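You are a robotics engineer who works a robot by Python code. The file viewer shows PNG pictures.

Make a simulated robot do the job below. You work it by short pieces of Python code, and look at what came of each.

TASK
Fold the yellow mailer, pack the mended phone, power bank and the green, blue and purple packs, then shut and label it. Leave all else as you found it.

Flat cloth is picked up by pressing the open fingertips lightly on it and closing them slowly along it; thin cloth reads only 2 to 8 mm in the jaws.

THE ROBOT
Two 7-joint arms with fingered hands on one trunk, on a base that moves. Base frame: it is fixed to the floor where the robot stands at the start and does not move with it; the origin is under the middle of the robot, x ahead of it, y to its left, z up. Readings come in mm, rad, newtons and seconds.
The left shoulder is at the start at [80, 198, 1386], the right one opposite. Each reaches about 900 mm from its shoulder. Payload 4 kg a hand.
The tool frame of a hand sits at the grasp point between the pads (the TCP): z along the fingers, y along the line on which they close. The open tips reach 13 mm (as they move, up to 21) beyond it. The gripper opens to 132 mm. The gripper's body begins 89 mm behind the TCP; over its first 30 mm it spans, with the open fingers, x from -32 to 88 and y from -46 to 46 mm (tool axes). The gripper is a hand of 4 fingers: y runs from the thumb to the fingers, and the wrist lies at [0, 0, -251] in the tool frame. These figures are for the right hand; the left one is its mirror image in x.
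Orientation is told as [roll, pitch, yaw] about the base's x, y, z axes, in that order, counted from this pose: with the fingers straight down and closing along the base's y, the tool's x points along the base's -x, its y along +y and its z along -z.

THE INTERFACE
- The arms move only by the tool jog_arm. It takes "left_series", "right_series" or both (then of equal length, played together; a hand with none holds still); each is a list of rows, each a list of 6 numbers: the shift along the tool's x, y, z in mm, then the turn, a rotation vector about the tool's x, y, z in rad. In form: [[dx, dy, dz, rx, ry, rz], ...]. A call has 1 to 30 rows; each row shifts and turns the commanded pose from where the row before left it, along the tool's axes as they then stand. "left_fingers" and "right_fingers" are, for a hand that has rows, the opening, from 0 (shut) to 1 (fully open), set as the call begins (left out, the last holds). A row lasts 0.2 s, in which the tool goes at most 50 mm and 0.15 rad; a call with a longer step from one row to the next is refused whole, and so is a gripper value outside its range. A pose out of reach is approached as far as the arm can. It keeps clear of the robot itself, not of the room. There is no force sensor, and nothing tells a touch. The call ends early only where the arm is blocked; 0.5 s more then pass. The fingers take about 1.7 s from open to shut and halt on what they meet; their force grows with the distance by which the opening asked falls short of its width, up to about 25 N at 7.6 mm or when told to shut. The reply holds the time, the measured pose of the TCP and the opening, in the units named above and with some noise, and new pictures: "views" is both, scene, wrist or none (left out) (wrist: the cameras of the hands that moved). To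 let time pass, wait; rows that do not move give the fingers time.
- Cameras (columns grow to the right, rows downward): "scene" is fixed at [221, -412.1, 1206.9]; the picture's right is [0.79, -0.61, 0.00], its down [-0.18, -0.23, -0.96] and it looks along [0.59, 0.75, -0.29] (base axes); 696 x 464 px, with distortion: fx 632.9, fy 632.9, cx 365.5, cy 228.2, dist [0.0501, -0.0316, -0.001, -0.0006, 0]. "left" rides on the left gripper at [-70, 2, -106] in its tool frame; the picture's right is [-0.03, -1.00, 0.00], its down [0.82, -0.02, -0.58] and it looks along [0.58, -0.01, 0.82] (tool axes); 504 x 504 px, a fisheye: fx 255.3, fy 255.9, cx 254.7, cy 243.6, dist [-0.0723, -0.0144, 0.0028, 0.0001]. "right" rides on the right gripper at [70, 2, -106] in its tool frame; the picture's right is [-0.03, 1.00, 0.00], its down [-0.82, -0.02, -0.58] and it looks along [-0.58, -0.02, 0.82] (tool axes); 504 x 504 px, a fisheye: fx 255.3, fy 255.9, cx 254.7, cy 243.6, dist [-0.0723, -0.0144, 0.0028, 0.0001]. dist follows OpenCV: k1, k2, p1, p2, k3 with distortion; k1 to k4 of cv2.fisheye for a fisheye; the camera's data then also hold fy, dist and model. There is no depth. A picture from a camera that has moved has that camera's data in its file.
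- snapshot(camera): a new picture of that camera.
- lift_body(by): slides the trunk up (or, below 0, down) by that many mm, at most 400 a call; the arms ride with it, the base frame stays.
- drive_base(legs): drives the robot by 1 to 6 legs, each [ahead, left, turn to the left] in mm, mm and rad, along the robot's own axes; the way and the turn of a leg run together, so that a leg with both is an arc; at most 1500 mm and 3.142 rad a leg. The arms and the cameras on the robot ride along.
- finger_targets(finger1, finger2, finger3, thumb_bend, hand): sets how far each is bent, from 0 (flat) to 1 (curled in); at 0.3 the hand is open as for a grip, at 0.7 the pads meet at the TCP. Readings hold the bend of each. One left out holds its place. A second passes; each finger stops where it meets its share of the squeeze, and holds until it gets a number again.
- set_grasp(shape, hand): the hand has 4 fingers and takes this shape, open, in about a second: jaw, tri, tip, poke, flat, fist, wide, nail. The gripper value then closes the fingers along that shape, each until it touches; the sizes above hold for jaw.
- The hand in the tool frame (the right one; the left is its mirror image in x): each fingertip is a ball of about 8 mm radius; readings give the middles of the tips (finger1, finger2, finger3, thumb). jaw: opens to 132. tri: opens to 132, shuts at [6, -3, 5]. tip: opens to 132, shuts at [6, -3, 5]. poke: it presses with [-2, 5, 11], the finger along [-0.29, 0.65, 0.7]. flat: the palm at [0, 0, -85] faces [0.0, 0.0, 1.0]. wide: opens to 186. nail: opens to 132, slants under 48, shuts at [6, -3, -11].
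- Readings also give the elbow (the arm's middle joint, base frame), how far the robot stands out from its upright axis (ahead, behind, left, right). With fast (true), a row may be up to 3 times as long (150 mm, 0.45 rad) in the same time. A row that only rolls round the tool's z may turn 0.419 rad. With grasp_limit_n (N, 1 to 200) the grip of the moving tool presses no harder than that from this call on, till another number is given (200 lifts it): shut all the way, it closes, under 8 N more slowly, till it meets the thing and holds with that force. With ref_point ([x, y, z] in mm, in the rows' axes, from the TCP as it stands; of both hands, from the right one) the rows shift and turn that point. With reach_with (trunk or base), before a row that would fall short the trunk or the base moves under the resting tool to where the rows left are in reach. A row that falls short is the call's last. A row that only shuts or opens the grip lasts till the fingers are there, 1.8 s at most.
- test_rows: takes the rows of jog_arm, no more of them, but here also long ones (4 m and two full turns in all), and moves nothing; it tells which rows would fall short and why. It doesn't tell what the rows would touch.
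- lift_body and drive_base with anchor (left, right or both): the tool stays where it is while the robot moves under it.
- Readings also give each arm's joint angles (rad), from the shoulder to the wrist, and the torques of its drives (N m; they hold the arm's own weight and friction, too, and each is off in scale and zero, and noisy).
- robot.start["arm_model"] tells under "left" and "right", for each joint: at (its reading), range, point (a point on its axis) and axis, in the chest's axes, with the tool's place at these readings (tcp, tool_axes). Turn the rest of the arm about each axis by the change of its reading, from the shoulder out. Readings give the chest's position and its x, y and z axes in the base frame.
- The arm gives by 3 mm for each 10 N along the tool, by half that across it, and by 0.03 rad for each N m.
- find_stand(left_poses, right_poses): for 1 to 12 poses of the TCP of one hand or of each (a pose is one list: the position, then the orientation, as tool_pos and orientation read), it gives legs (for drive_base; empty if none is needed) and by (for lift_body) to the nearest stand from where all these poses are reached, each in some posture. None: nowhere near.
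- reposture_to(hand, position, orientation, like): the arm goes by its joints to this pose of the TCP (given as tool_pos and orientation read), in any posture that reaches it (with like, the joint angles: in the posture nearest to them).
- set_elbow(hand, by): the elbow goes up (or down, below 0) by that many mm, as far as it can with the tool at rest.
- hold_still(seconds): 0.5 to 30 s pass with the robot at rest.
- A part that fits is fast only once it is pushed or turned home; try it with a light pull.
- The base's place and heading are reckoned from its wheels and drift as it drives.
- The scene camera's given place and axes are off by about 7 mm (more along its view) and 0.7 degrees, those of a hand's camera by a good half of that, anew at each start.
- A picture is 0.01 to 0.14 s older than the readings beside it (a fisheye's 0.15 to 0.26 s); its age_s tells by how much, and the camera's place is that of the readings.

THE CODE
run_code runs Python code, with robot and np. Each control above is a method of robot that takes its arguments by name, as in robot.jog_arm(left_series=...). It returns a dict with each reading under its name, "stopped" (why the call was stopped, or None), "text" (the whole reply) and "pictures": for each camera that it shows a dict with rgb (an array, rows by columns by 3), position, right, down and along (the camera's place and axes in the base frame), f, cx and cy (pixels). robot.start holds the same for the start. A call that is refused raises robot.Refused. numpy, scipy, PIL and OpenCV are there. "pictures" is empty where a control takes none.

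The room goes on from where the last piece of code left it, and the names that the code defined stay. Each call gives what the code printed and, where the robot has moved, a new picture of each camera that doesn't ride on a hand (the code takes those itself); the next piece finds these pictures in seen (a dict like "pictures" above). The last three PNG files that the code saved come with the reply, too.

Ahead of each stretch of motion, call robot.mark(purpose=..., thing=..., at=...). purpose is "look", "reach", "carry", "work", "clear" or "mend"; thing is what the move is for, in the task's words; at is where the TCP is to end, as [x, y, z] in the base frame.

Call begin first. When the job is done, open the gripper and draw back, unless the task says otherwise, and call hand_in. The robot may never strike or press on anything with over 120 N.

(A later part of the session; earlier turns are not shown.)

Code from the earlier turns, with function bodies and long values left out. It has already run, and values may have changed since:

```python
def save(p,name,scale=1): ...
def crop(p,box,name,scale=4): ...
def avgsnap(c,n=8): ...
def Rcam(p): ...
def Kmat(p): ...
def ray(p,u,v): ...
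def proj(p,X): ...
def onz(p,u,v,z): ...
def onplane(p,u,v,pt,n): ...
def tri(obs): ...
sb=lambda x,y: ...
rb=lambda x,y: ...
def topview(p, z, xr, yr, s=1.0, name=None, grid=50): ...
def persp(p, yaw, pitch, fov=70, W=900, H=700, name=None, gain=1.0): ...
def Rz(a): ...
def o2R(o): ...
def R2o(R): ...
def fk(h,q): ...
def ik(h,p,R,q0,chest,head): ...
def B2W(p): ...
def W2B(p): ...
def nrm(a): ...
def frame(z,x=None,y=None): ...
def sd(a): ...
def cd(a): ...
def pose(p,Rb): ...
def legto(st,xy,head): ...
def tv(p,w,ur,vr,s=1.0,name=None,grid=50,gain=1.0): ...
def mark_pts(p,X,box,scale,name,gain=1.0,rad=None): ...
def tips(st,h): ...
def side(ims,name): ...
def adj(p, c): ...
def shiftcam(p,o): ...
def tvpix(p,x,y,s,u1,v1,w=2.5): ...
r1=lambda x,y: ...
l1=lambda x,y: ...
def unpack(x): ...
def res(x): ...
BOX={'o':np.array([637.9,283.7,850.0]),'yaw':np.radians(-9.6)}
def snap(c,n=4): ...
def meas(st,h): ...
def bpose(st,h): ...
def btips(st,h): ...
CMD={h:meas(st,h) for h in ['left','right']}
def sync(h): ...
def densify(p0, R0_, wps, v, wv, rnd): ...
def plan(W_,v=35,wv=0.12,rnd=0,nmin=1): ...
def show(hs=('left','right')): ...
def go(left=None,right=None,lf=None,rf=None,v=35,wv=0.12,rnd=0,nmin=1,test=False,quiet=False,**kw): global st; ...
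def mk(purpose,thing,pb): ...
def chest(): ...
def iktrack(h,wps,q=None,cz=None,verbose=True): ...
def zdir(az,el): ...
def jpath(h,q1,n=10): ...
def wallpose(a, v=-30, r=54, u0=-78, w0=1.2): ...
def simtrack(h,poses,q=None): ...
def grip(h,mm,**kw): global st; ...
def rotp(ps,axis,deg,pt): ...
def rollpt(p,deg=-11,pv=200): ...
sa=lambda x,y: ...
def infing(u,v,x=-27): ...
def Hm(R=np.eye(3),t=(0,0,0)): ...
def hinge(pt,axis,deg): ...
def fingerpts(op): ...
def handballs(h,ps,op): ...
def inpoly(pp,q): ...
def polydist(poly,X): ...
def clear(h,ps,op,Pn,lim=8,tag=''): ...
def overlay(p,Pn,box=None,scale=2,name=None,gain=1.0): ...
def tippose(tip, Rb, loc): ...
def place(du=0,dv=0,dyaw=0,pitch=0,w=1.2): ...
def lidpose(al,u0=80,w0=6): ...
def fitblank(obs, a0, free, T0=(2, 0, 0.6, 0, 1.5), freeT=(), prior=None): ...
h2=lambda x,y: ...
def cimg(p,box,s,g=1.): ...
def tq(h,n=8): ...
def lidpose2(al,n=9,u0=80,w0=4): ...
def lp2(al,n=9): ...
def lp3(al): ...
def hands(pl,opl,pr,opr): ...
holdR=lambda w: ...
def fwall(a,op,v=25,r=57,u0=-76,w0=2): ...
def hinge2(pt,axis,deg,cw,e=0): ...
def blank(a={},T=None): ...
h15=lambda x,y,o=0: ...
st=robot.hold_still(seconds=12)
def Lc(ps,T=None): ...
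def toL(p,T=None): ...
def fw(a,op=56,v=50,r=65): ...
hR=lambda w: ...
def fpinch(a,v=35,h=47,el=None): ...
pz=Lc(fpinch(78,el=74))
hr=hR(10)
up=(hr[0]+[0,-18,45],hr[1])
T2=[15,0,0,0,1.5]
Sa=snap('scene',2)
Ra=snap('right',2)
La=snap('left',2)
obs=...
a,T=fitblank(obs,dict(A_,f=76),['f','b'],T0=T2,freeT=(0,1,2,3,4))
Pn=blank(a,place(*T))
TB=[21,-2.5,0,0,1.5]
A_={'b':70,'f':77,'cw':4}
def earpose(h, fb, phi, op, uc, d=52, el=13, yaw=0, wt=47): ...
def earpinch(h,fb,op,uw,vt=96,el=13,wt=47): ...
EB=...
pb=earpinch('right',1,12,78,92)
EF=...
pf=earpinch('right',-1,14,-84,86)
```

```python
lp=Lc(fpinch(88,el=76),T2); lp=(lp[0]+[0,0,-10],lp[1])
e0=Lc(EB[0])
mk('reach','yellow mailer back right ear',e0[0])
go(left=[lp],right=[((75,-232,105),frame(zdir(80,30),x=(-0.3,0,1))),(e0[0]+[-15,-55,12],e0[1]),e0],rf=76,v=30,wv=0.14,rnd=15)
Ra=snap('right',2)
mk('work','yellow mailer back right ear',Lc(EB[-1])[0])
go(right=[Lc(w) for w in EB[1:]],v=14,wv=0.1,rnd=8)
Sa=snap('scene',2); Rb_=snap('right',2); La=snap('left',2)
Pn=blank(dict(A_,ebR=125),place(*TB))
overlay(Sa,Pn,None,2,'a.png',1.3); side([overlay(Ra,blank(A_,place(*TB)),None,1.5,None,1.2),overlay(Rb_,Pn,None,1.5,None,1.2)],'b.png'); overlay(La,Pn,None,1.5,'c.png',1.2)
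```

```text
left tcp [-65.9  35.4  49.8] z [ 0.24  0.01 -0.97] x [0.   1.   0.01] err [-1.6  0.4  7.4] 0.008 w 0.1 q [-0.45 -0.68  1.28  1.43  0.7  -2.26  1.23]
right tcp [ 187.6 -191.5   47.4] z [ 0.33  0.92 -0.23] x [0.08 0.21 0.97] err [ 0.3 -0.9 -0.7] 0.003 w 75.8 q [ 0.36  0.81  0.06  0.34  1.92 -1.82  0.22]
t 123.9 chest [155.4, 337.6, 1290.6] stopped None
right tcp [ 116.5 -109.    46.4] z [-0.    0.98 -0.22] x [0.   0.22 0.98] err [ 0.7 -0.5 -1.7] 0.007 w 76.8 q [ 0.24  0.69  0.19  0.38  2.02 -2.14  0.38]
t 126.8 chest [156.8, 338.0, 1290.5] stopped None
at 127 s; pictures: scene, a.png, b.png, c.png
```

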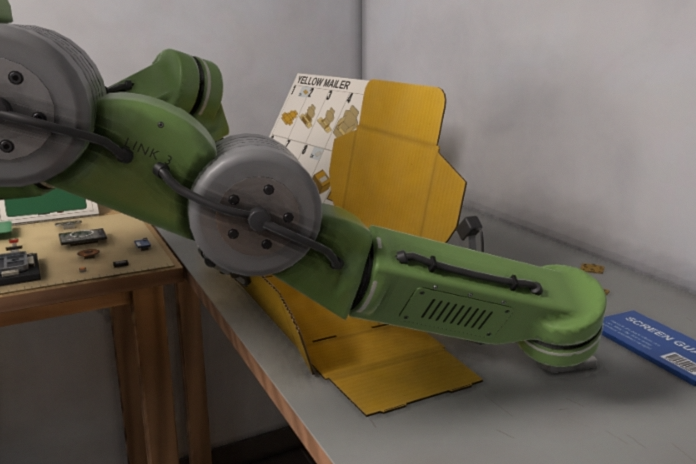

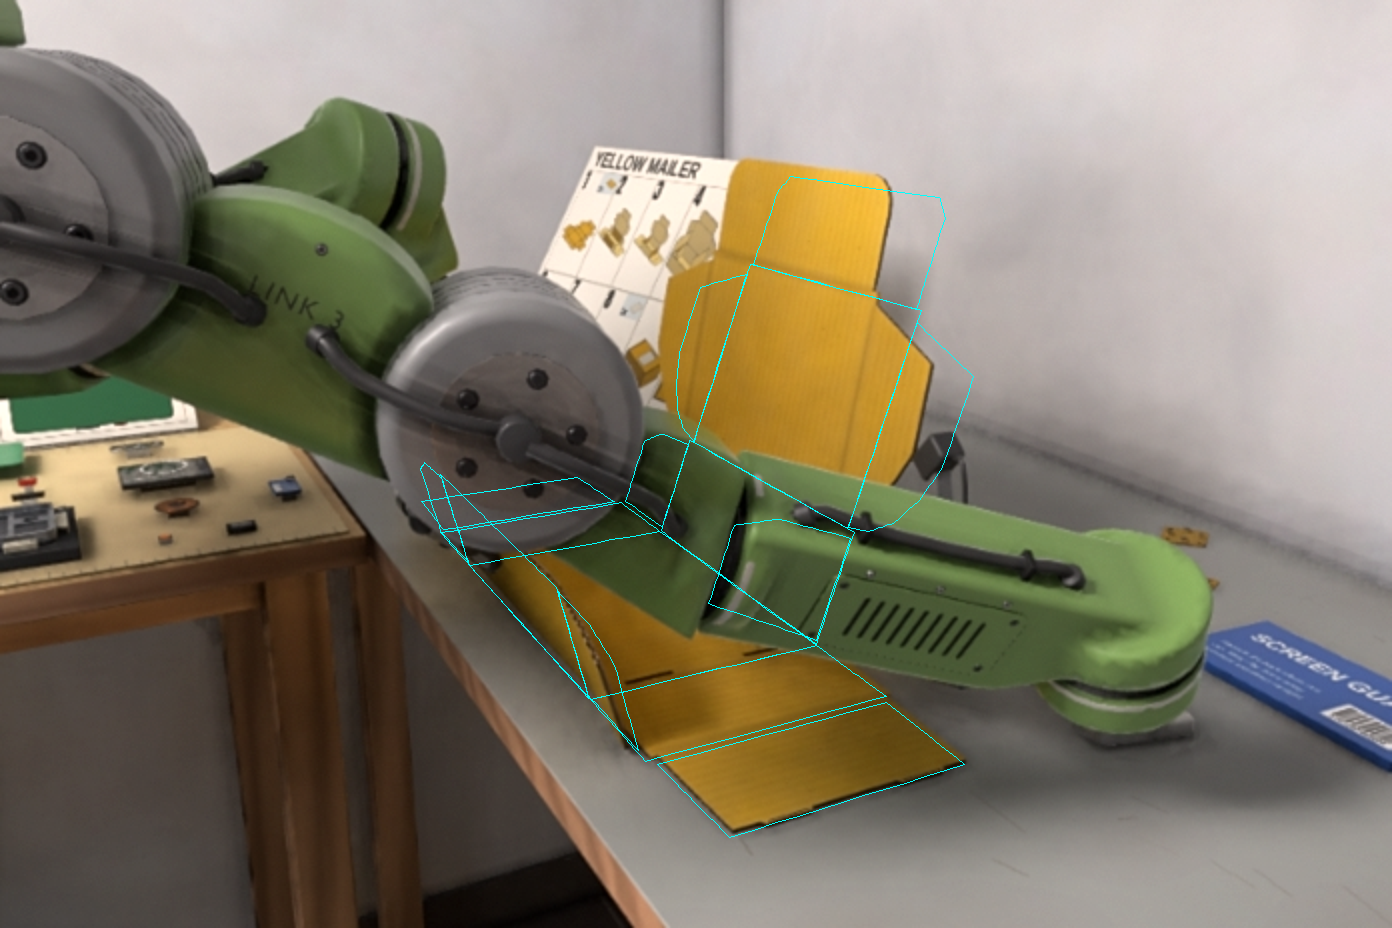

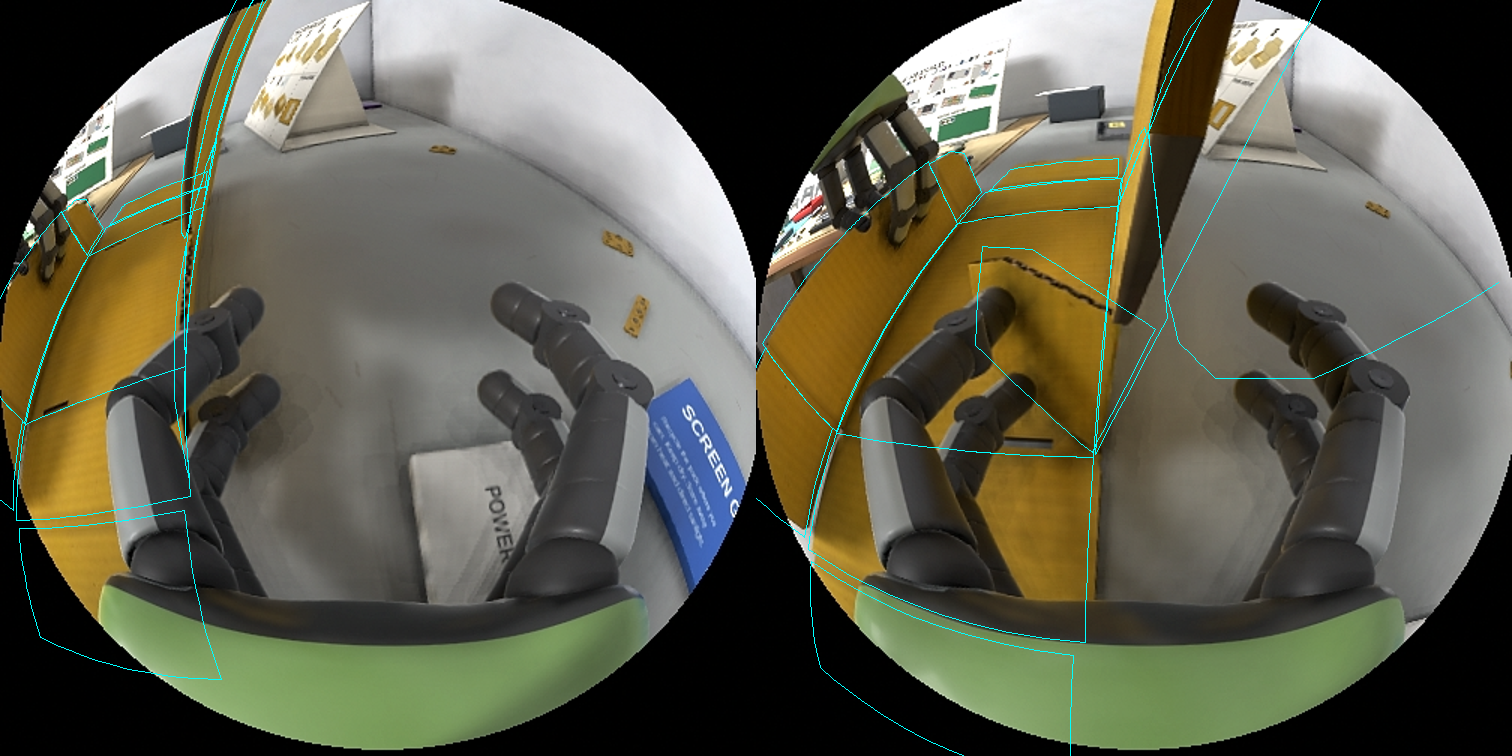

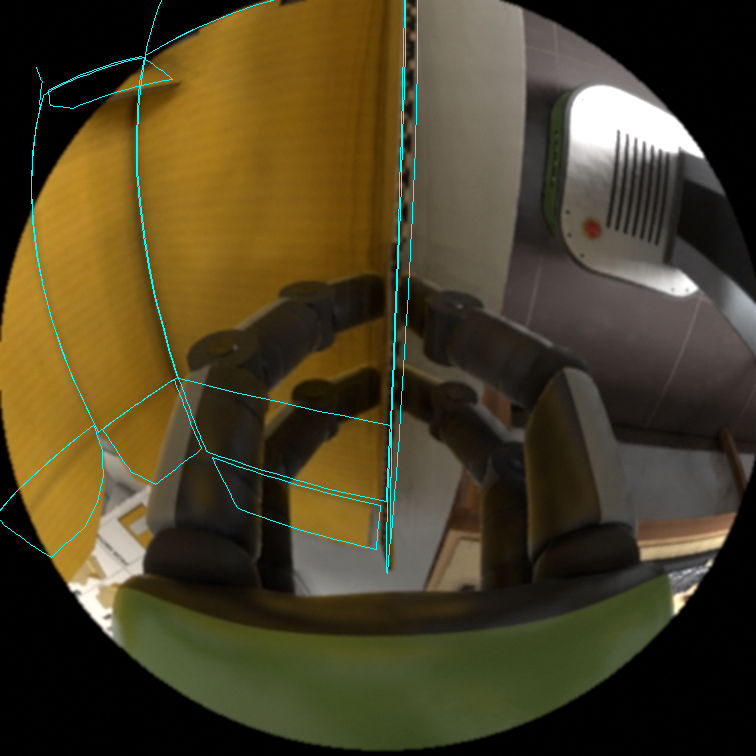

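```python
pb=earpinch('right',1,11,78,93)
mk('work','yellow mailer back right ear',Lc(pb)[0])
go(right=[Lc(pb)],rf=11,v=5.5)
print(st['right_fingertips'],toL(btips(st,'right')))
Sa=snap('scene',2); Ra=snap('right',2)
Pn=blank(dict(A_,ebR=160,b=90),place(*TB))
overlay(Ra,Pn,None,2,'b.png',1.2)
```

```text
right tcp [  96.4 -100.1   47. ] z [-0.    0.97 -0.22] x [0.   0.22 0.97] err [ 1.9  0.3 -1.1] 0.002 w 35.6 q [ 0.23  0.48  0.37  0.5   2.05 -2.17  0.48]
t 128.5 chest [157.1, 338.1, 1290.5] stopped None
[[18.0, 9.2, 2.9], [-18.1, 10.8, 2.8], [-18.4, -21.9, 3.6], [17.6, -31.2, 4.2]] [[ 84.67 -90.73  63.87]
 [ 86.22 -98.95  28.72]
 [ 53.52 -98.27  28.3 ]
 [ 44.26 -89.6   63.25]]
at 129 s; pictures: scene, b.png
```

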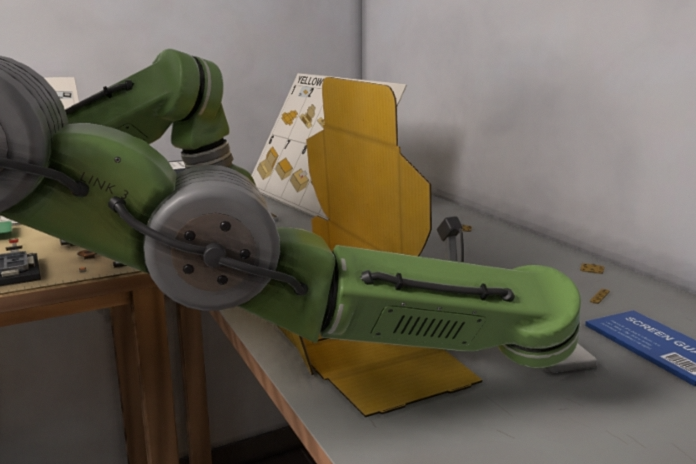

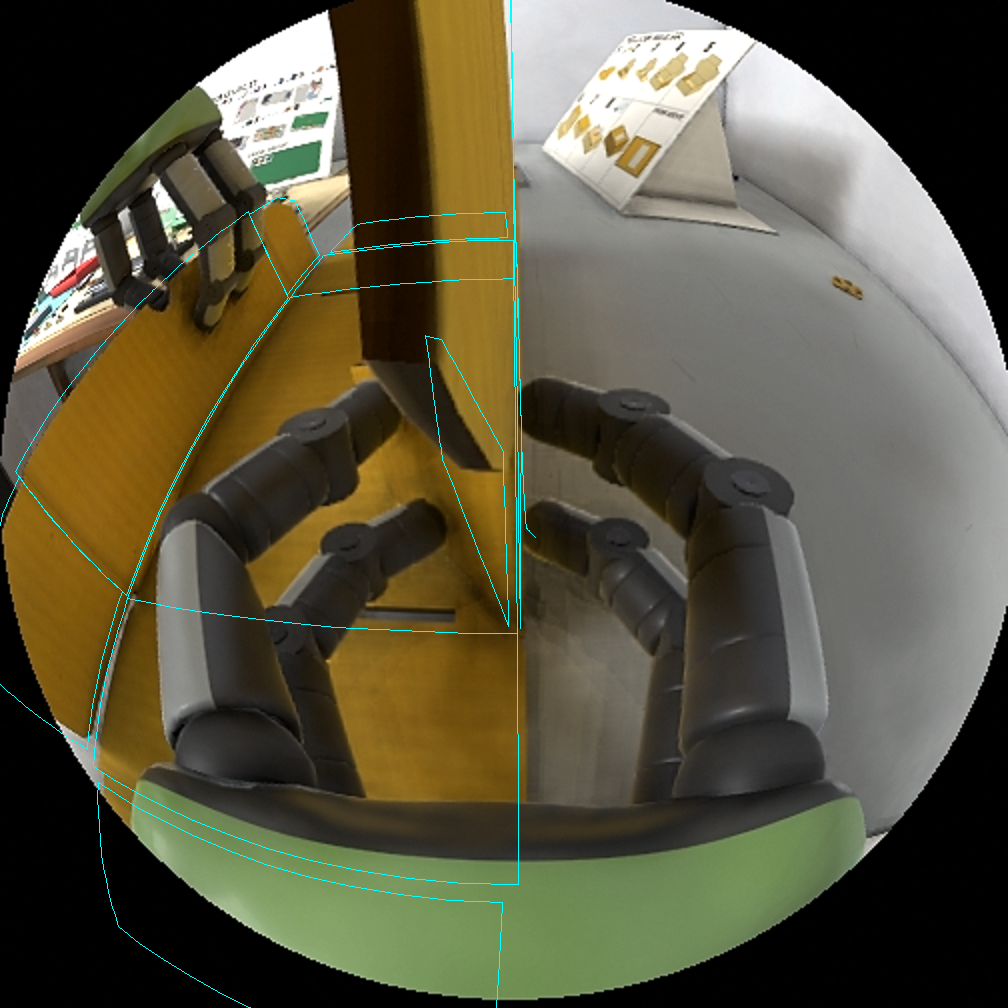

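```python
pb2=earpinch('right',1,76,78,97)
mk('clear','yellow mailer back right ear',Lc(pb2)[0])
go(right=[Lc(pb2)],rf=76,v=7,quiet=True)
Ra=snap('right',1)
pb3=(pb2[0]+[16,-6,0],pb2[1]); pb4=(pb2[0]+[20,-75,4],pb2[1])
go(right=[Lc(pb3)],v=4,quiet=True)
go(right=[Lc(pb4)],v=25)
Sa=snap('scene',2); Rb_=snap('right',2)
Pn=blank(dict(A_,ebR=76,b=80),place(*TB))
overlay(Sa,Pn,None,2,'a.png',1.3); side([overlay(Ra,Pn,None,1.5,None,1.2),overlay(Rb_,Pn,None,1.5,None,1.2)],'b.png')
```

```text
right tcp [  80.9 -179.7   49.3] z [-0.    0.98 -0.22] x [0.   0.22 0.98] err [-1.1 -0.4 -2.8] 0.004 w 76.6 q [ 0.38  0.55  0.35  0.4   2.14 -2.39  0.55]
t 133.2 chest [156.5, 337.8, 1290.5] stopped None
at 133 s; pictures: scene, a.png, b.png
```

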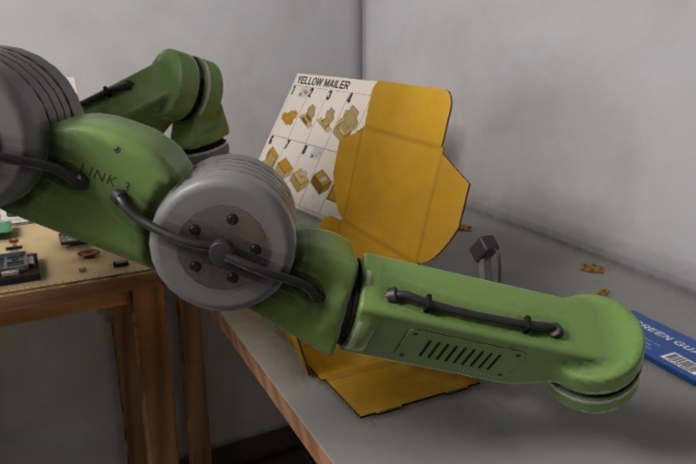

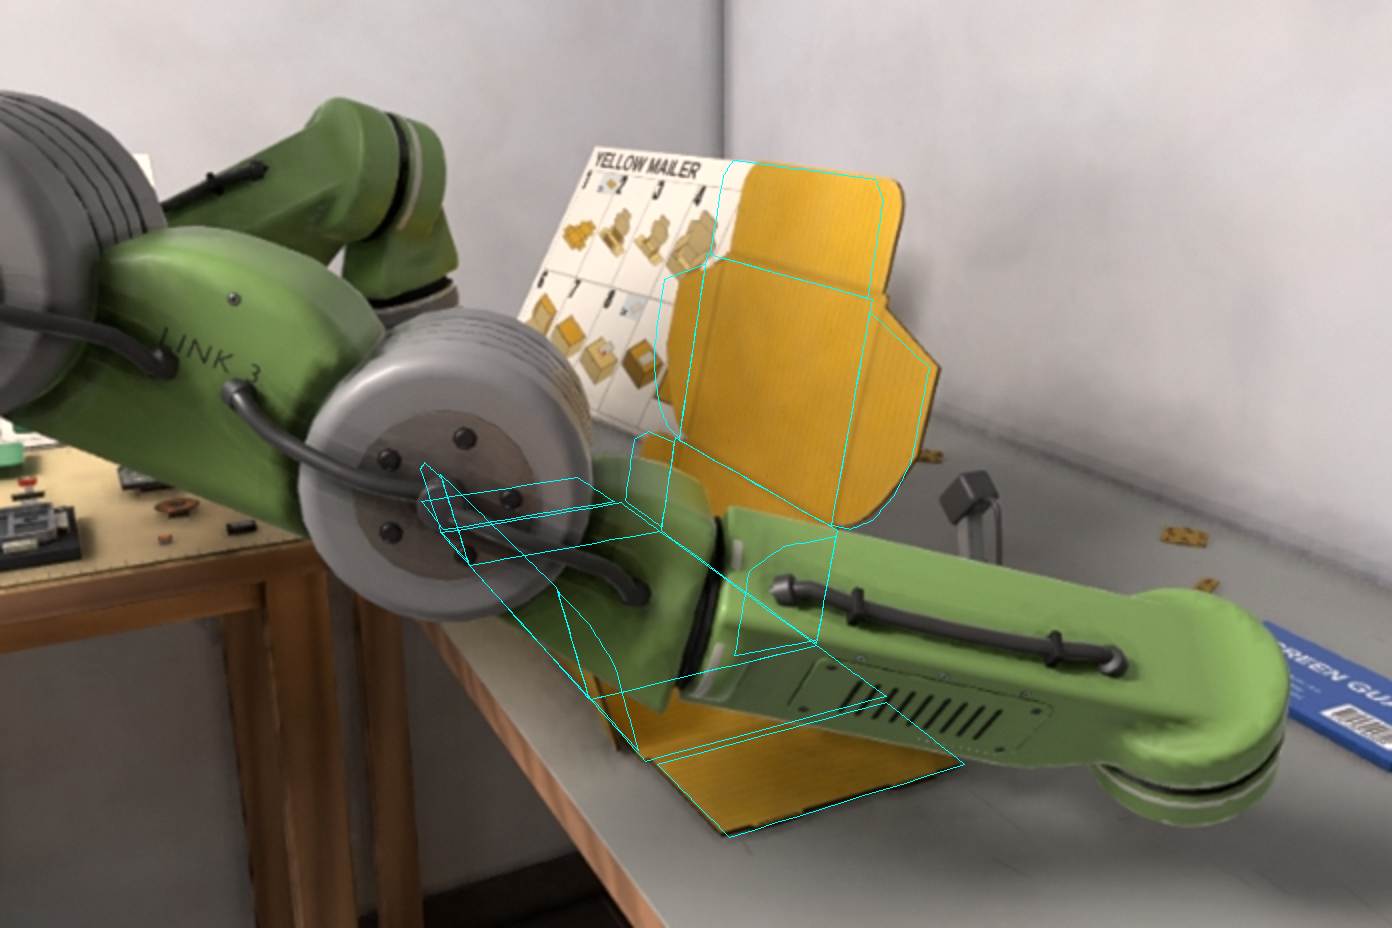

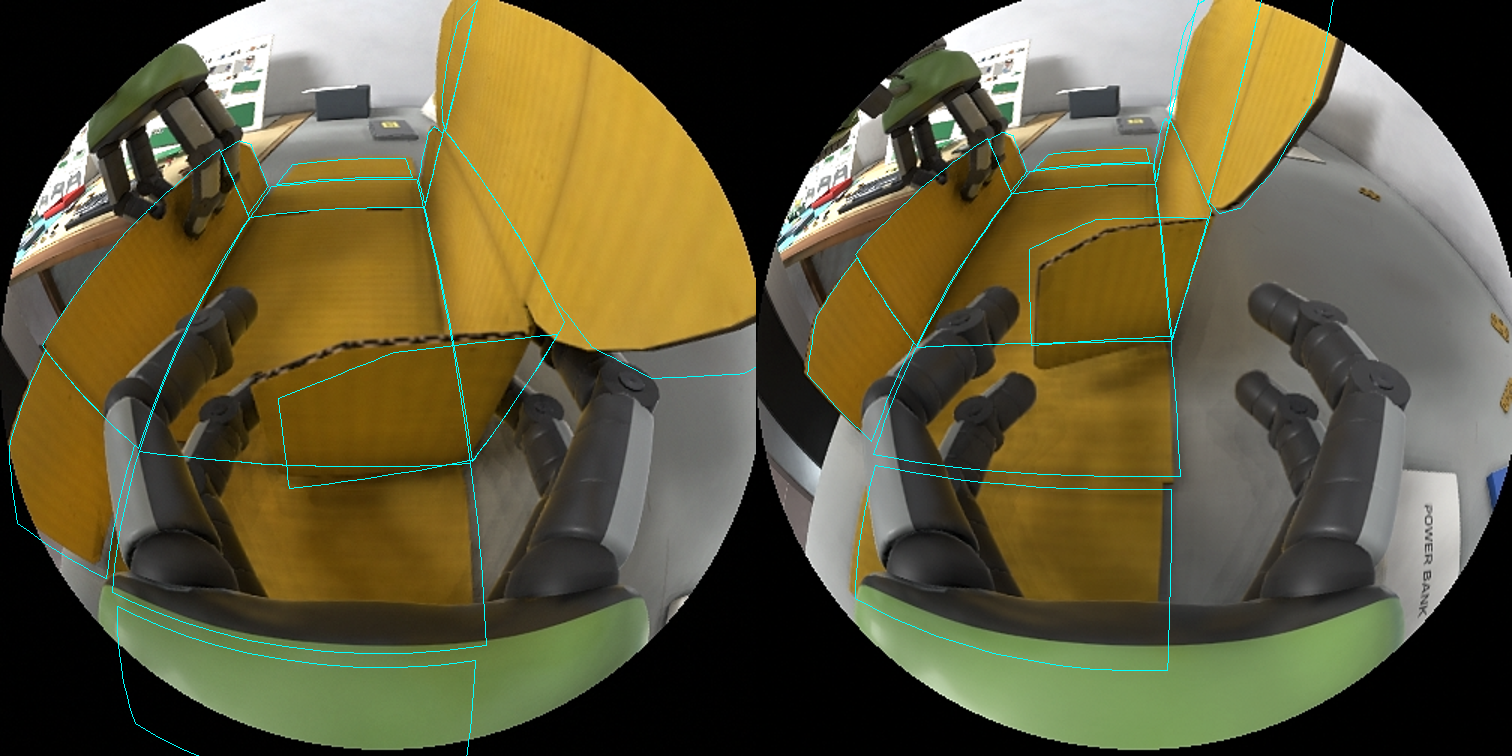

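```python
TB=[22,-2.5,-0.8,0,1.5]; A_={'b':78,'f':77,'cw':4,'ebR':68}
EF=[earpose('right',-1,p,76,uc,d,yaw=y,wt=49) for p,uc,d,y in [(-34,-88,60,14),(-10,-88,57,12),(20,-86,54,8),(50,-85,52,4),(75,-85,50,0),(100,-86,48,0),(125,-87,45,0)]]
e0=Lc(EF[0]); pr=bpose(st,'right')
wp=[((30,-218,56),pr[1]),((e0[0][0]+5,-226,54),e0[1]),e0]
iktrack('right',wp)
mk('reach','yellow mailer front right ear',e0[0])
go(right=wp,v=35,wv=0.1,rnd=15)
mk('work','yellow mailer front right ear',Lc(EF[-1])[0])
go(right=[Lc(w) for w in EF[1:]],v=15,wv=0.1,rnd=8)
Sa=snap('scene',2); Rb_=snap('right',2); La=snap('left',2)
Pn=blank(dict(A_,efR=125),place(*TB))
side([overlay(La,Pn,None,1.5,None,1.2),overlay(Rb_,Pn,None,1.5,None,1.2)],'b.png')
```

```text
right [  30 -218   56] [ 0.5   0.29  0.69  0.37  2.31 -2.64  0.74] 0.0 0.0 elbow [-224. -325.  215.] wrist [  30. -463.  112.]
right [-150. -226.   54.] [ 0.89 -0.82  1.66  0.41  2.4  -2.86  0.78] 0.9 0.0 elbow [-388. -246.  241.] wrist [-213. -462.  110.]
right [-155. -157.   50.] [ 0.73 -1.05  1.58  0.74  2.19 -2.52  0.58] 0.0 0.0 elbow [-427. -206.  230.] wrist [-218. -394.  107.]
right tcp [-130.8 -222.4   52.5] z [ 0.22  0.95 -0.22] x [0.05 0.22 0.98] err [ 24.2 -65.1   2.4] 0.029 w 76.6 q [ 0.82 -0.69  1.48  0.51  2.43 -2.85  0.84]
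t 136.0 chest [152.8, 337.4, 1297.3] stopped None
right tcp [ -47.8 -169.3   51.2] z [-0.01  0.97 -0.23] x [-0.    0.23  0.97] err [ 22.6 -62.7   1.1] 0.027 w 76.6 q [ 0.48 -0.24  1.19  0.39  2.27 -2.61  0.7 ]
t 138.6 chest [153.2, 337.3, 1296.9] stopped None
at 139 s; pictures: scene, b.png
```

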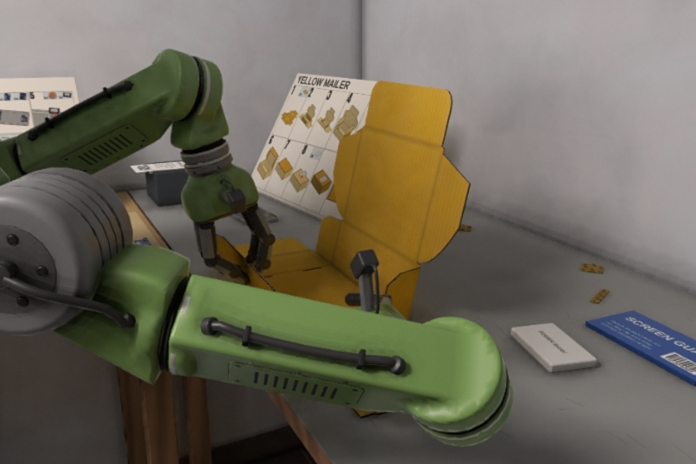

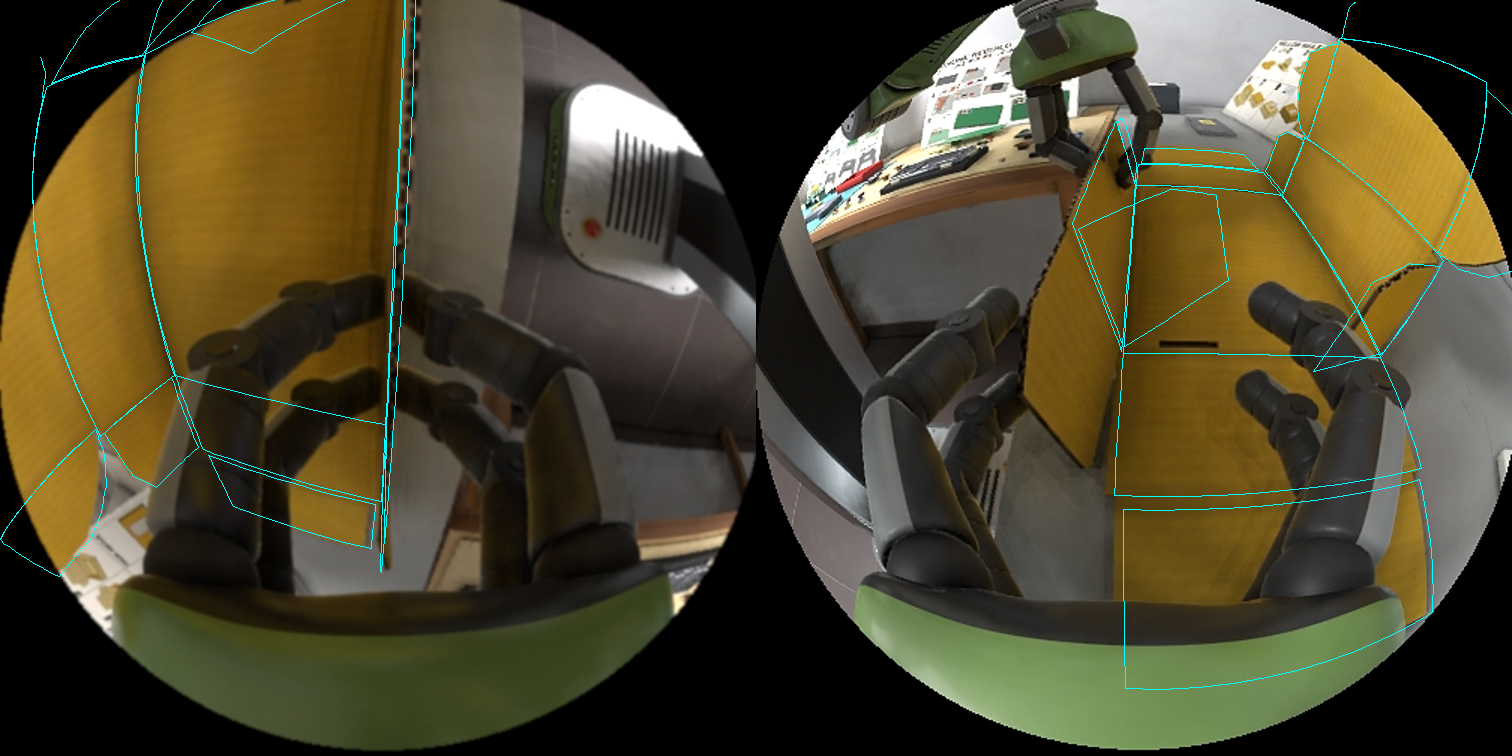

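```python
class Short(Exception): pass
def go(left=None,right=None,lf=None,rf=None,v=35,wv=0.12,rnd=0,nmin=1,test=False,quiet=False,force=False,**kw):
    global st
    W_={h:[pose(*w) for w in ws] for h,ws in (('left',left),('right',right)) if ws}
    rows,poses=plan(W_,v,wv,rnd,nmin); n=len(next(iter(rows.values())))
    for i in range(0,n,30):
        a={h+'_series':rows[h][i:i+30] for h in rows}
        if not force:
            tx=robot.test_rows(**a)['text']
            if test: print(n,'rows',tx.split('\n')[0][:700]); return poses
            if 'every row is in reach' not in tx: raise Short('TEST: '+tx[:700])
        if i==0:
            if lf is not None: a['left_fingers']=float(np.clip(lf/132,0,1))
            if rf is not None: a['right_fingers']=float(np.clip(rf/132,0,1))
        st=robot.jog_arm(**a,**kw)
        for h in rows: CMD[h]=poses[h][min(i+30,n)]
        extra=[l for l in st['text'].split('\n') if not l.startswith(('time','left_','right_','trunk','robot x','stands','chest'))]
        if extra: print('NOTE',extra)
        bad=[h for h in rows if np.linalg.norm(meas(st,h)[0]-CMD[h][0])>18]
        if st['stopped'] or bad or any('short' in l for l in extra):
            show(list(rows))
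            for h in rows:
                if st['stopped'] or h in bad: sync(h)
            raise Short('ended early: '+str(st['stopped']))
    if not quiet: show(list(rows))
    return True
sync('right')
EF=[earpose('right',-1,p,76,uc,d,yaw=y,wt=49,el=e) for p,uc,d,y,e in [(-32,-88,60,24,13),(-10,-88,57,20,13),(20,-86,54,13,13),(50,-85,52,6,13),(75,-85,50,2,13),(100,-86,48,0,13),(125,-87,45,0,13)]]
e0=Lc(EF[0]); pr=bpose(st,'right')
wp=[((-52,-208,53),frame(zdir(82,13),x=(0,0,1))),((-115,-202,52),frame(zdir(67,13),x=(0,0,1))),(e0[0]+[0,-25,0],e0[1]),e0]
iktrack('right',wp+[Lc(w) for w in EF[1:3]])
ps=go(right=wp+[Lc(w) for w in EF[1:]],v=25,rnd=8,test=True)
Pn=blank(dict(A_,efR=-12),place(*TB))
for p,R in ps['right'][:12]: clear('right',(W2B(p),Rz(-BOX['yaw'])@R),76,Pn,10)
print([ (q[2][2].round()) for q in [fk('right',iktrack('right',[w],verbose=False)) for w in wp]])
```

```text
right [ -52 -208   53] [ 0.6  -0.31  1.22  0.44  2.26 -2.57  0.69] 0.0 0.0 elbow [-324. -285.  212.] wrist [ -86. -451.  110.]
right [-115 -202   52] [ 0.79 -0.83  1.35  0.84  2.18 -2.43  0.63] 0.0 0.0 elbow [-415. -220.  206.] wrist [-211. -428.  109.]
right [-152. -176.   50.] [ 0.84 -1.04  1.38  0.99  2.17 -2.43  0.59] 0.0 0.0 elbow [-446. -185.  216.] wrist [-254. -398.  107.]
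right [-152. -151.   50.] [ 0.76 -1.1   1.34  1.08  2.1  -2.3   0.52] 0.0 0.0 elbow [-462. -175.  217.] wrist [-254. -373.  107.]
right [-132. -163.   50.] [ 0.71 -0.95  1.34  0.96  2.14 -2.36  0.58] 0.0 0.0 elbow [-438. -201.  208.] wrist [-219. -392.  107.]
right [-102. -168.   50.] [ 0.62 -0.72  1.31  0.79  2.19 -2.43  0.64] 0.0 0.0 elbow [-398. -234.  201.] wrist [-161. -406.  107.]
13 rows every row is in reach
 right [ -48. -169.   51.] efR:tip-y+x:1
 right [ -49. -182.   52.] efR:tip-y+x:1
 right [ -54. -206.   53.] efR:tip-y+x:8
 right [ -78. -206.   53.] 
 right [-103. -203.   52.] 
 right [-125. -195.   51.] 
 right [-146. -180.   50.] efR:tip+y+x:8
 right [-151. -157.   50.] 
 right [-130. -163.   50.] efR:tip+y+x:-8
 right [-106. -167.   50.] efR:tip+y-x:8
 right [ -81. -161.   50.] 
 right [ -66. -143.   50.] 
[array([  36., -169., -160.]), array([  -8., -111., -113.]), array([-17., -92., -88.]), array([-28., -98., -82.])]
at 139 s; pictures: scene
```

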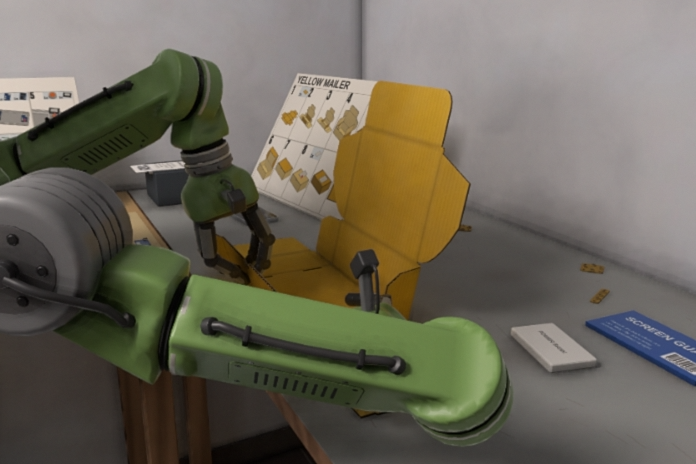

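```python
def ear2(phi,d=52,uc=-86,op=76,wt=49):
    Rb=frame(zdir(90,13),x=(0,0,1))
    tip=np.array([uc+d*sd(phi)-9*cd(phi),-(119+d*cd(phi)+9*sd(phi)),wt])
    return tippose(tip,Rb,(0,-(8+op/2),5))
E2=[ear2(p,d,uc) for p,d,uc in [(-15,52,-90),(10,54,-88),(35,54,-86),(60,54,-85),(85,54,-85),(105,54,-85),(125,54,-86),(144,54,-87)]]
for w,p,q in zip(E2,(-12,10,35,60,85,105,125,144),(68,68,68,68,85,108,125,135)): clear('right',w,76,blank(dict(A_,efR=p,ebR=q)),8,p)
print(hands(bpose(st,'left'),0,Lc(E2[-1]),76))
mk('work','yellow mailer front right ear',Lc(E2[-1])[0])
go(right=[Lc(w) for w in E2[1:]],v=14,wv=0.1,rnd=8)
print(st['right_fingertips'])
Sa=snap('scene',2); Rb_=snap('right',2); La=snap('left',2)
Pn=blank(dict(A_,efR=144,ebR=135),place(*TB))
side([overlay(La,Pn,None,1.5,None,1.2),overlay(Rb_,Pn,None,1.5,None,1.2)],'b.png')
```

```text
-12 right [ -66. -172.   50.] efR:tip-y+x:-1
10 right [ -41. -179.   50.] efR:tip-y+x:-6
35 right [ -16. -173.   50.] efR:tip-y+x:-8
60 right [   3. -159.   50.] efR:tip-y+x:-7 ebR:tip+y+x:4
85 right [  14. -138.   50.] efR:tip-y+x:-5 ebR:tip+y+x:-2
105 right [  15. -119.   50.] efR:tip-y+x:-3 ebR:tip+y+x:-9
125 right [   9. -100.   50.] efR:tip-y+x:-1 ebR:tip+y-x:-9
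144 right [ -2. -85.  50.] efR:tip-y-x:-2 ebR:tip+y+x:-7
hands R:tip-y+x L:mid+y-x 81
NOTE ["right joints allow a turn about the tool's z of: [2.618, -3.665]"]
right tcp [ 18.2 -89.3  52.8] z [ 0.01  0.98 -0.22] x [0.   0.22 0.98] err [-0.6 -1.4  2.7] 0.007 w 75.0 q [ 0.25 -0.06  0.96  0.47  2.07 -2.19  0.52]
t 141.7 chest [155.0, 336.6, 1297.3] stopped None
[[17.8, 45.8, 4.9], [-18.2, 46.1, 4.9], [-18.1, -44.7, 5.1], [18.3, -45.7, 5.1]]
at 142 s; pictures: scene, b.png
```

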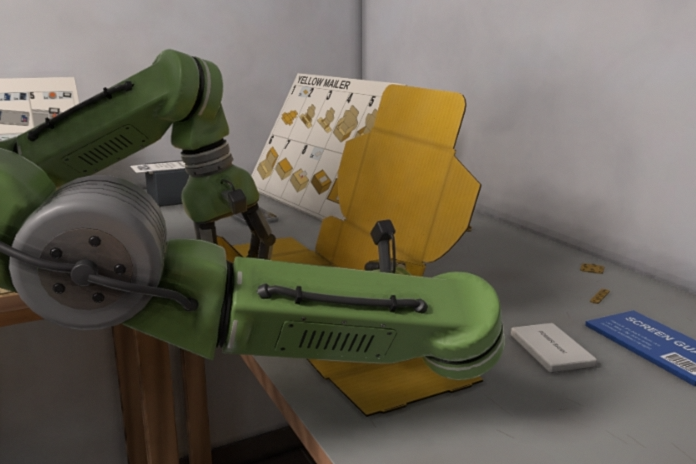

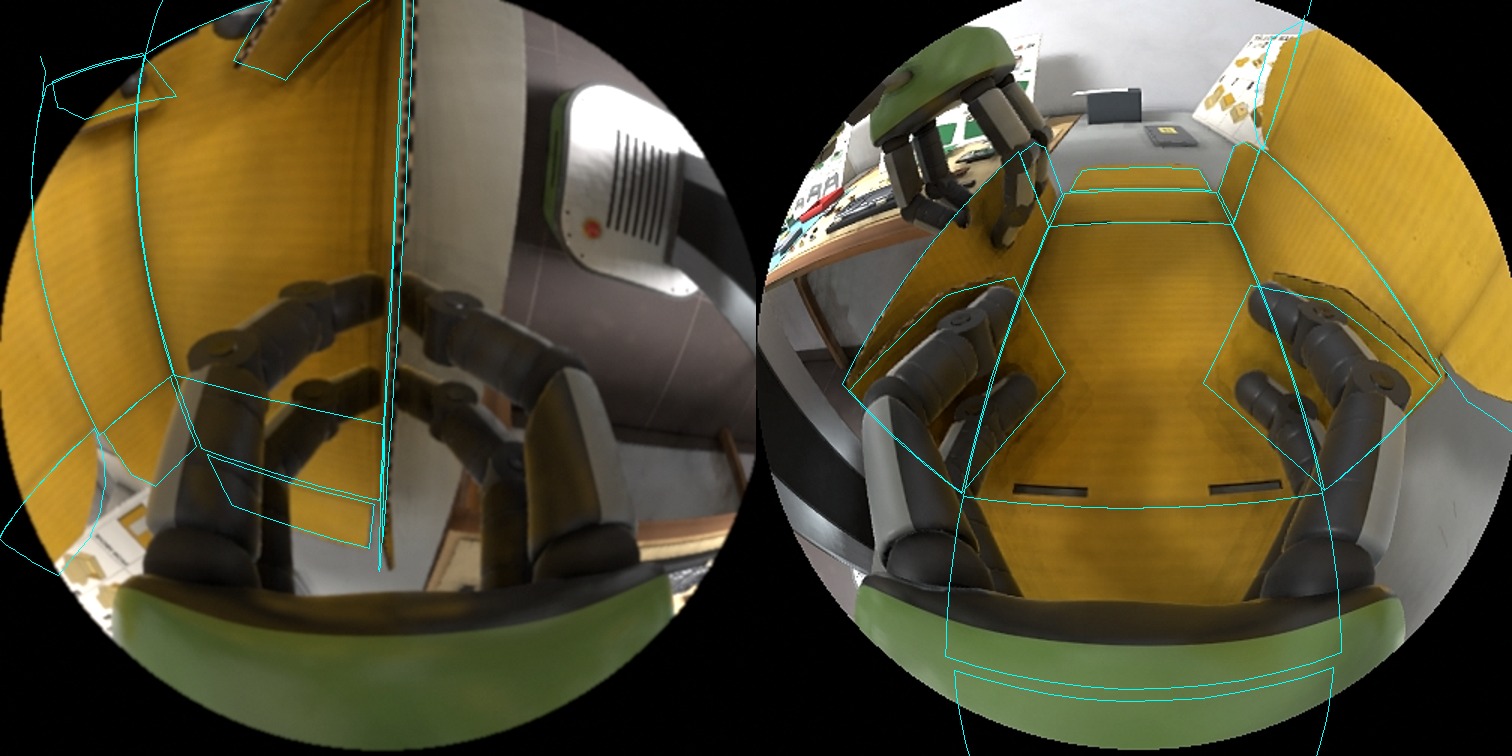

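```python
import inspect
print([ (np.round(toL(p[0]) if False else p[0],1)) for p in E2])
show()
```

```text
[array([ -66.2, -171.8,   50.1]), array([ -41.5, -178.6,   50.1]), array([ -16.4, -173.3,   50.1]), array([   3.3, -158.7,   50.1]), array([  14. , -137.5,   50.1]), array([  15.5, -118.6,   50.1]), array([   9.4, -100.3,   50.1]), array([ -2. , -85.5,  50.1])]
left tcp [-65.1  34.7  48.4] z [ 0.24  0.01 -0.97] x [-0.    1.    0.01] err [-0.7 -0.3  6. ] 0.008 w 0.2 q [-0.45 -0.64  1.19  1.48  0.72 -2.29  1.25]
right tcp [ 18.2 -89.3  52.8] z [ 0.01  0.98 -0.22] x [0.   0.22 0.98] err [-0.6 -1.4  2.7] 0.007 w 75.0 q [ 0.25 -0.06  0.96  0.47  2.07 -2.19  0.52]
t 141.7 chest [155.0, 336.6, 1297.3] stopped None
at 142 s; pictures: none, as the robot has not moved
```

```python
pS=snap('scene'); pL=snap('left'); pR=snap('right')
from PIL import Image
Image.fromarray(pS['rgb']).resize((1392,928),Image.BICUBIC).save('s.png')
Image.fromarray(pL['rgb']).resize((1008,1008),Image.BICUBIC).save('l.png')
Image.fromarray(pR['rgb']).resize((1008,1008),Image.BICUBIC).save('r.png')
```

```text
at 142 s; pictures: s.png, l.png, r.png
```

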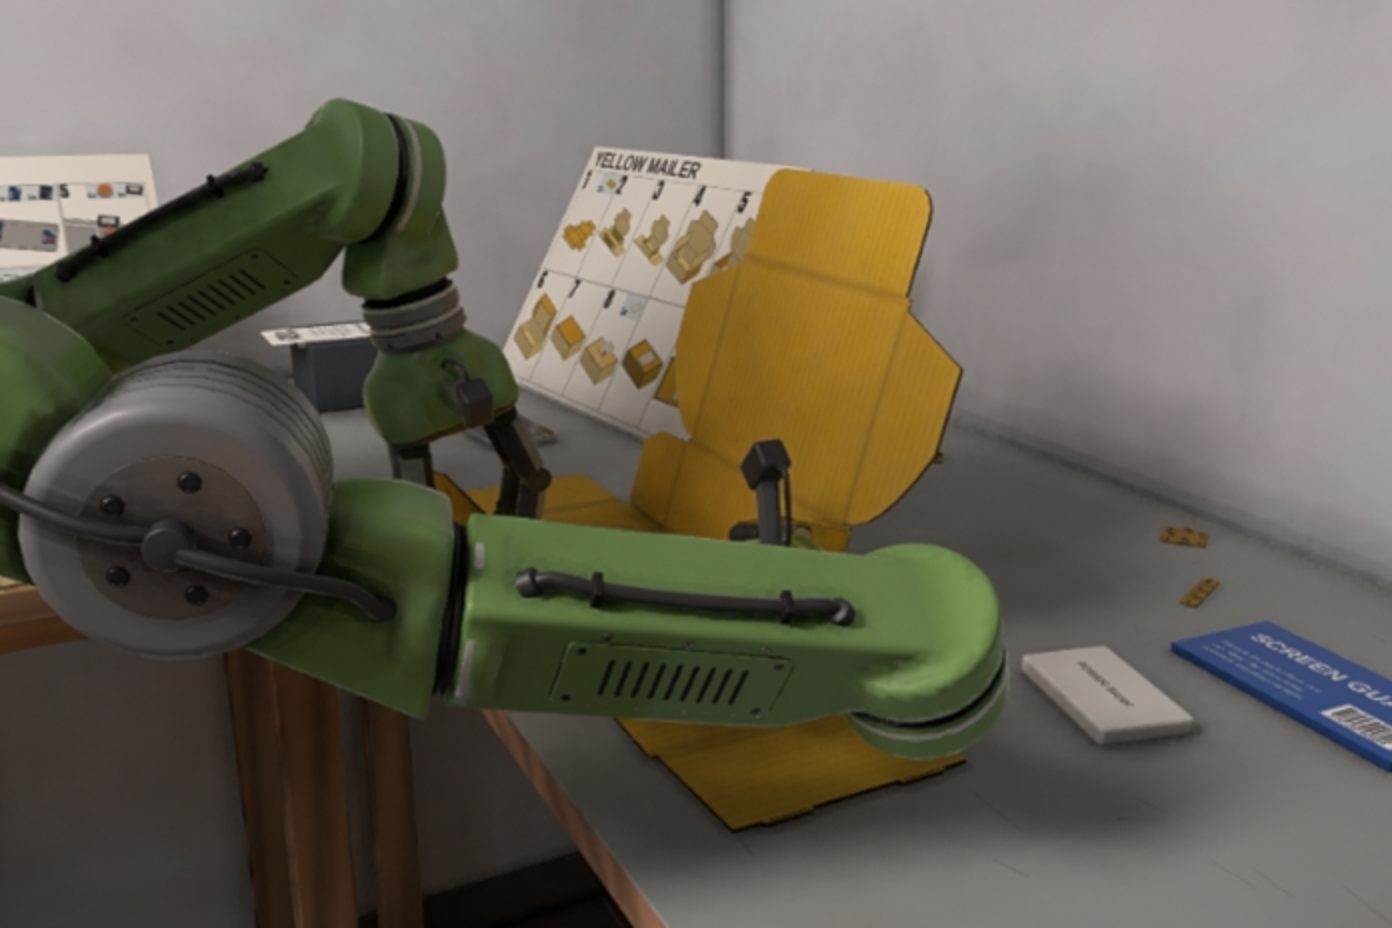

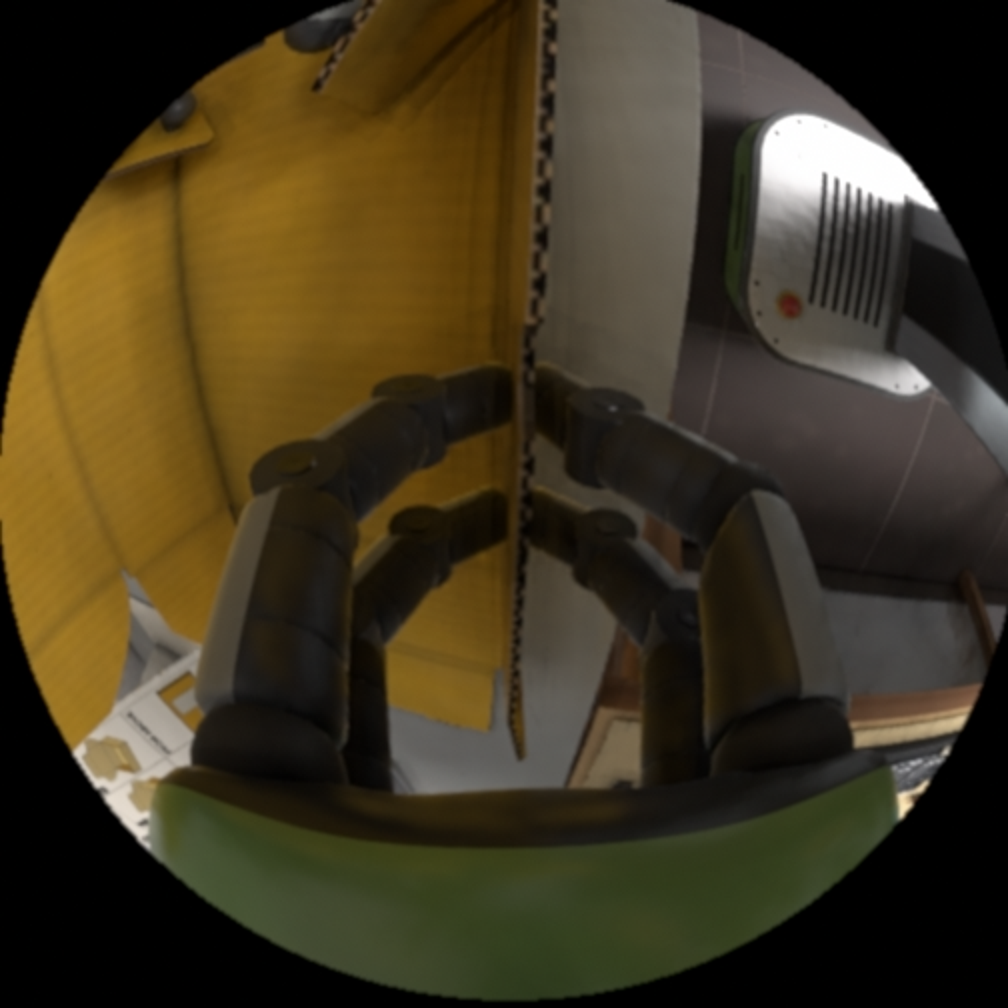

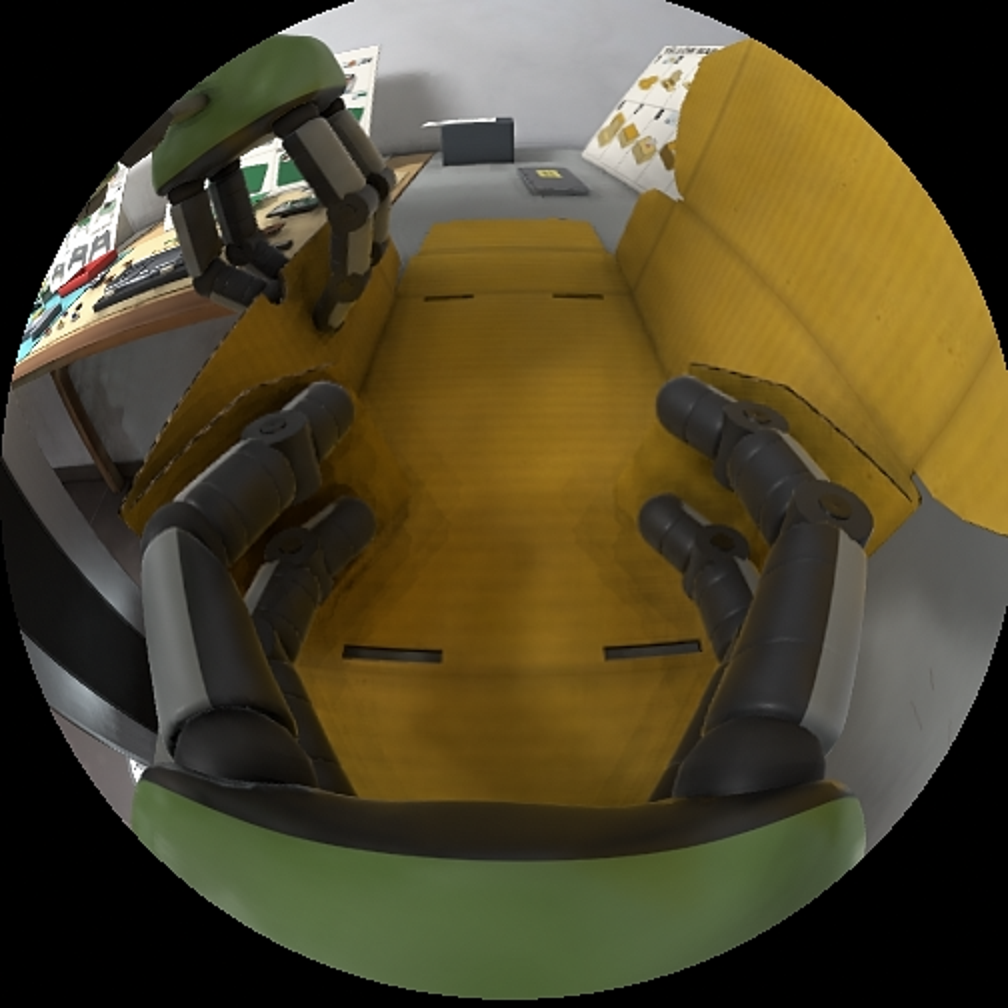

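```python
Rb=frame(zdir(90,13),x=(0,0,1))
rel=[Lc(E2[6]),Lc(E2[5]),Lc(E2[4]),Lc(((14,-160,52),Rb))]
print(np.round(E2[7][0],1),np.round(toL(bpose(st,'right')[0]),1))
go(right=rel,v=18,rnd=10,test=True)
A1={'b':70,'f':77,'cw':4,'ebR':76,'efR':76}
Pn=blank(A1,place(*TB))
nud=[Lc(((30,-200,90),Rb)),Lc(((100,-203,140),Rb)),Lc(((100,-160,140),Rb))]
for a,b in zip([rel[-1]]+nud[:-1],nud):
    for t in (0.33,0.66,1): clear('right',(a[0]*(1-t)+b[0]*t,b[1]),76,Pn,lim=12)
q=iktrack('right',rel+nud+[Lc(((27,-160,140),Rb))])
print(np.round([toL(x) for x in Pn['wR']]))
```

```text
[ -2.  -85.5  50.1] [ -2.5 -86.9  52.8]
6 rows every row is in reach
 right [  39. -176.   65.] 
 right [  44. -189.   77.] 
 right [  49. -203.   90.] 
 right [  72. -204.  106.] 
 right [  95. -206.  123.] wR:tip+y+x:7
 right [ 119. -207.  140.] wR:tip+y+x:10
 right [ 119. -193.  140.] wR:tip+y+x:1
 right [ 120. -178.  140.] wR:tip+y+x:1
 right [ 120. -164.  140.] wR:tip+y+x:1
right [  30. -103.   50.] [ 0.27  0.02  0.9   0.43  2.07 -2.21  0.51] 0.0 0.0 elbow [-253. -270.  207.] wrist [  27. -348.  107.]
right [  36. -121.   50.] [ 0.3   0.09  0.87  0.39  2.08 -2.25  0.51] 0.0 0.0 elbow [-243. -279.  212.] wrist [  32. -366.  107.]
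right [  34. -140.   50.] [ 0.34  0.11  0.86  0.36  2.11 -2.31  0.53] 0.0 0.0 elbow [-240. -287.  215.] wrist [  31. -385.  107.]
right [  34. -163.   52.] [ 0.39  0.16  0.84  0.32  2.13 -2.38  0.54] 0.0 0.0 elbow [-234. -298.  221.] wrist [  30. -408.  109.]
right [  49. -203.   90.] [ 0.45  0.28  0.86  0.21  2.22 -2.51  0.66] 0.0 0.0 elbow [-215. -321.  249.] wrist [  46. -448.  147.]
right [ 119. -207.  140.] [ 0.4   0.69  0.52  0.17  2.19 -2.44  0.64] 0.0 0.0 elbow [-153. -336.  291.] wrist [ 116. -452.  197.]
right [ 120. -164.  140.] [ 0.33  0.55  0.64  0.25  2.16 -2.34  0.66] 0.0 0.0 elbow [-164. -311.  274.] wrist [ 116. -409.  197.]
right [  47. -163.  140.] [ 0.38  0.08  1.06  0.4   2.29 -2.48  0.85] 0.0 0.0 elbow [-239. -294.  242.] wrist [  43. -408.  197.]
[[ 105. -111.   75.]
 [ 107. -132.   79.]
 [ 111. -152.   90.]
 [ 118. -168.  109.]
 [ 126. -178.  132.]
 [ 145. -178.  184.]
 [ 152. -111.  204.]]
at 142 s; pictures: scene
```

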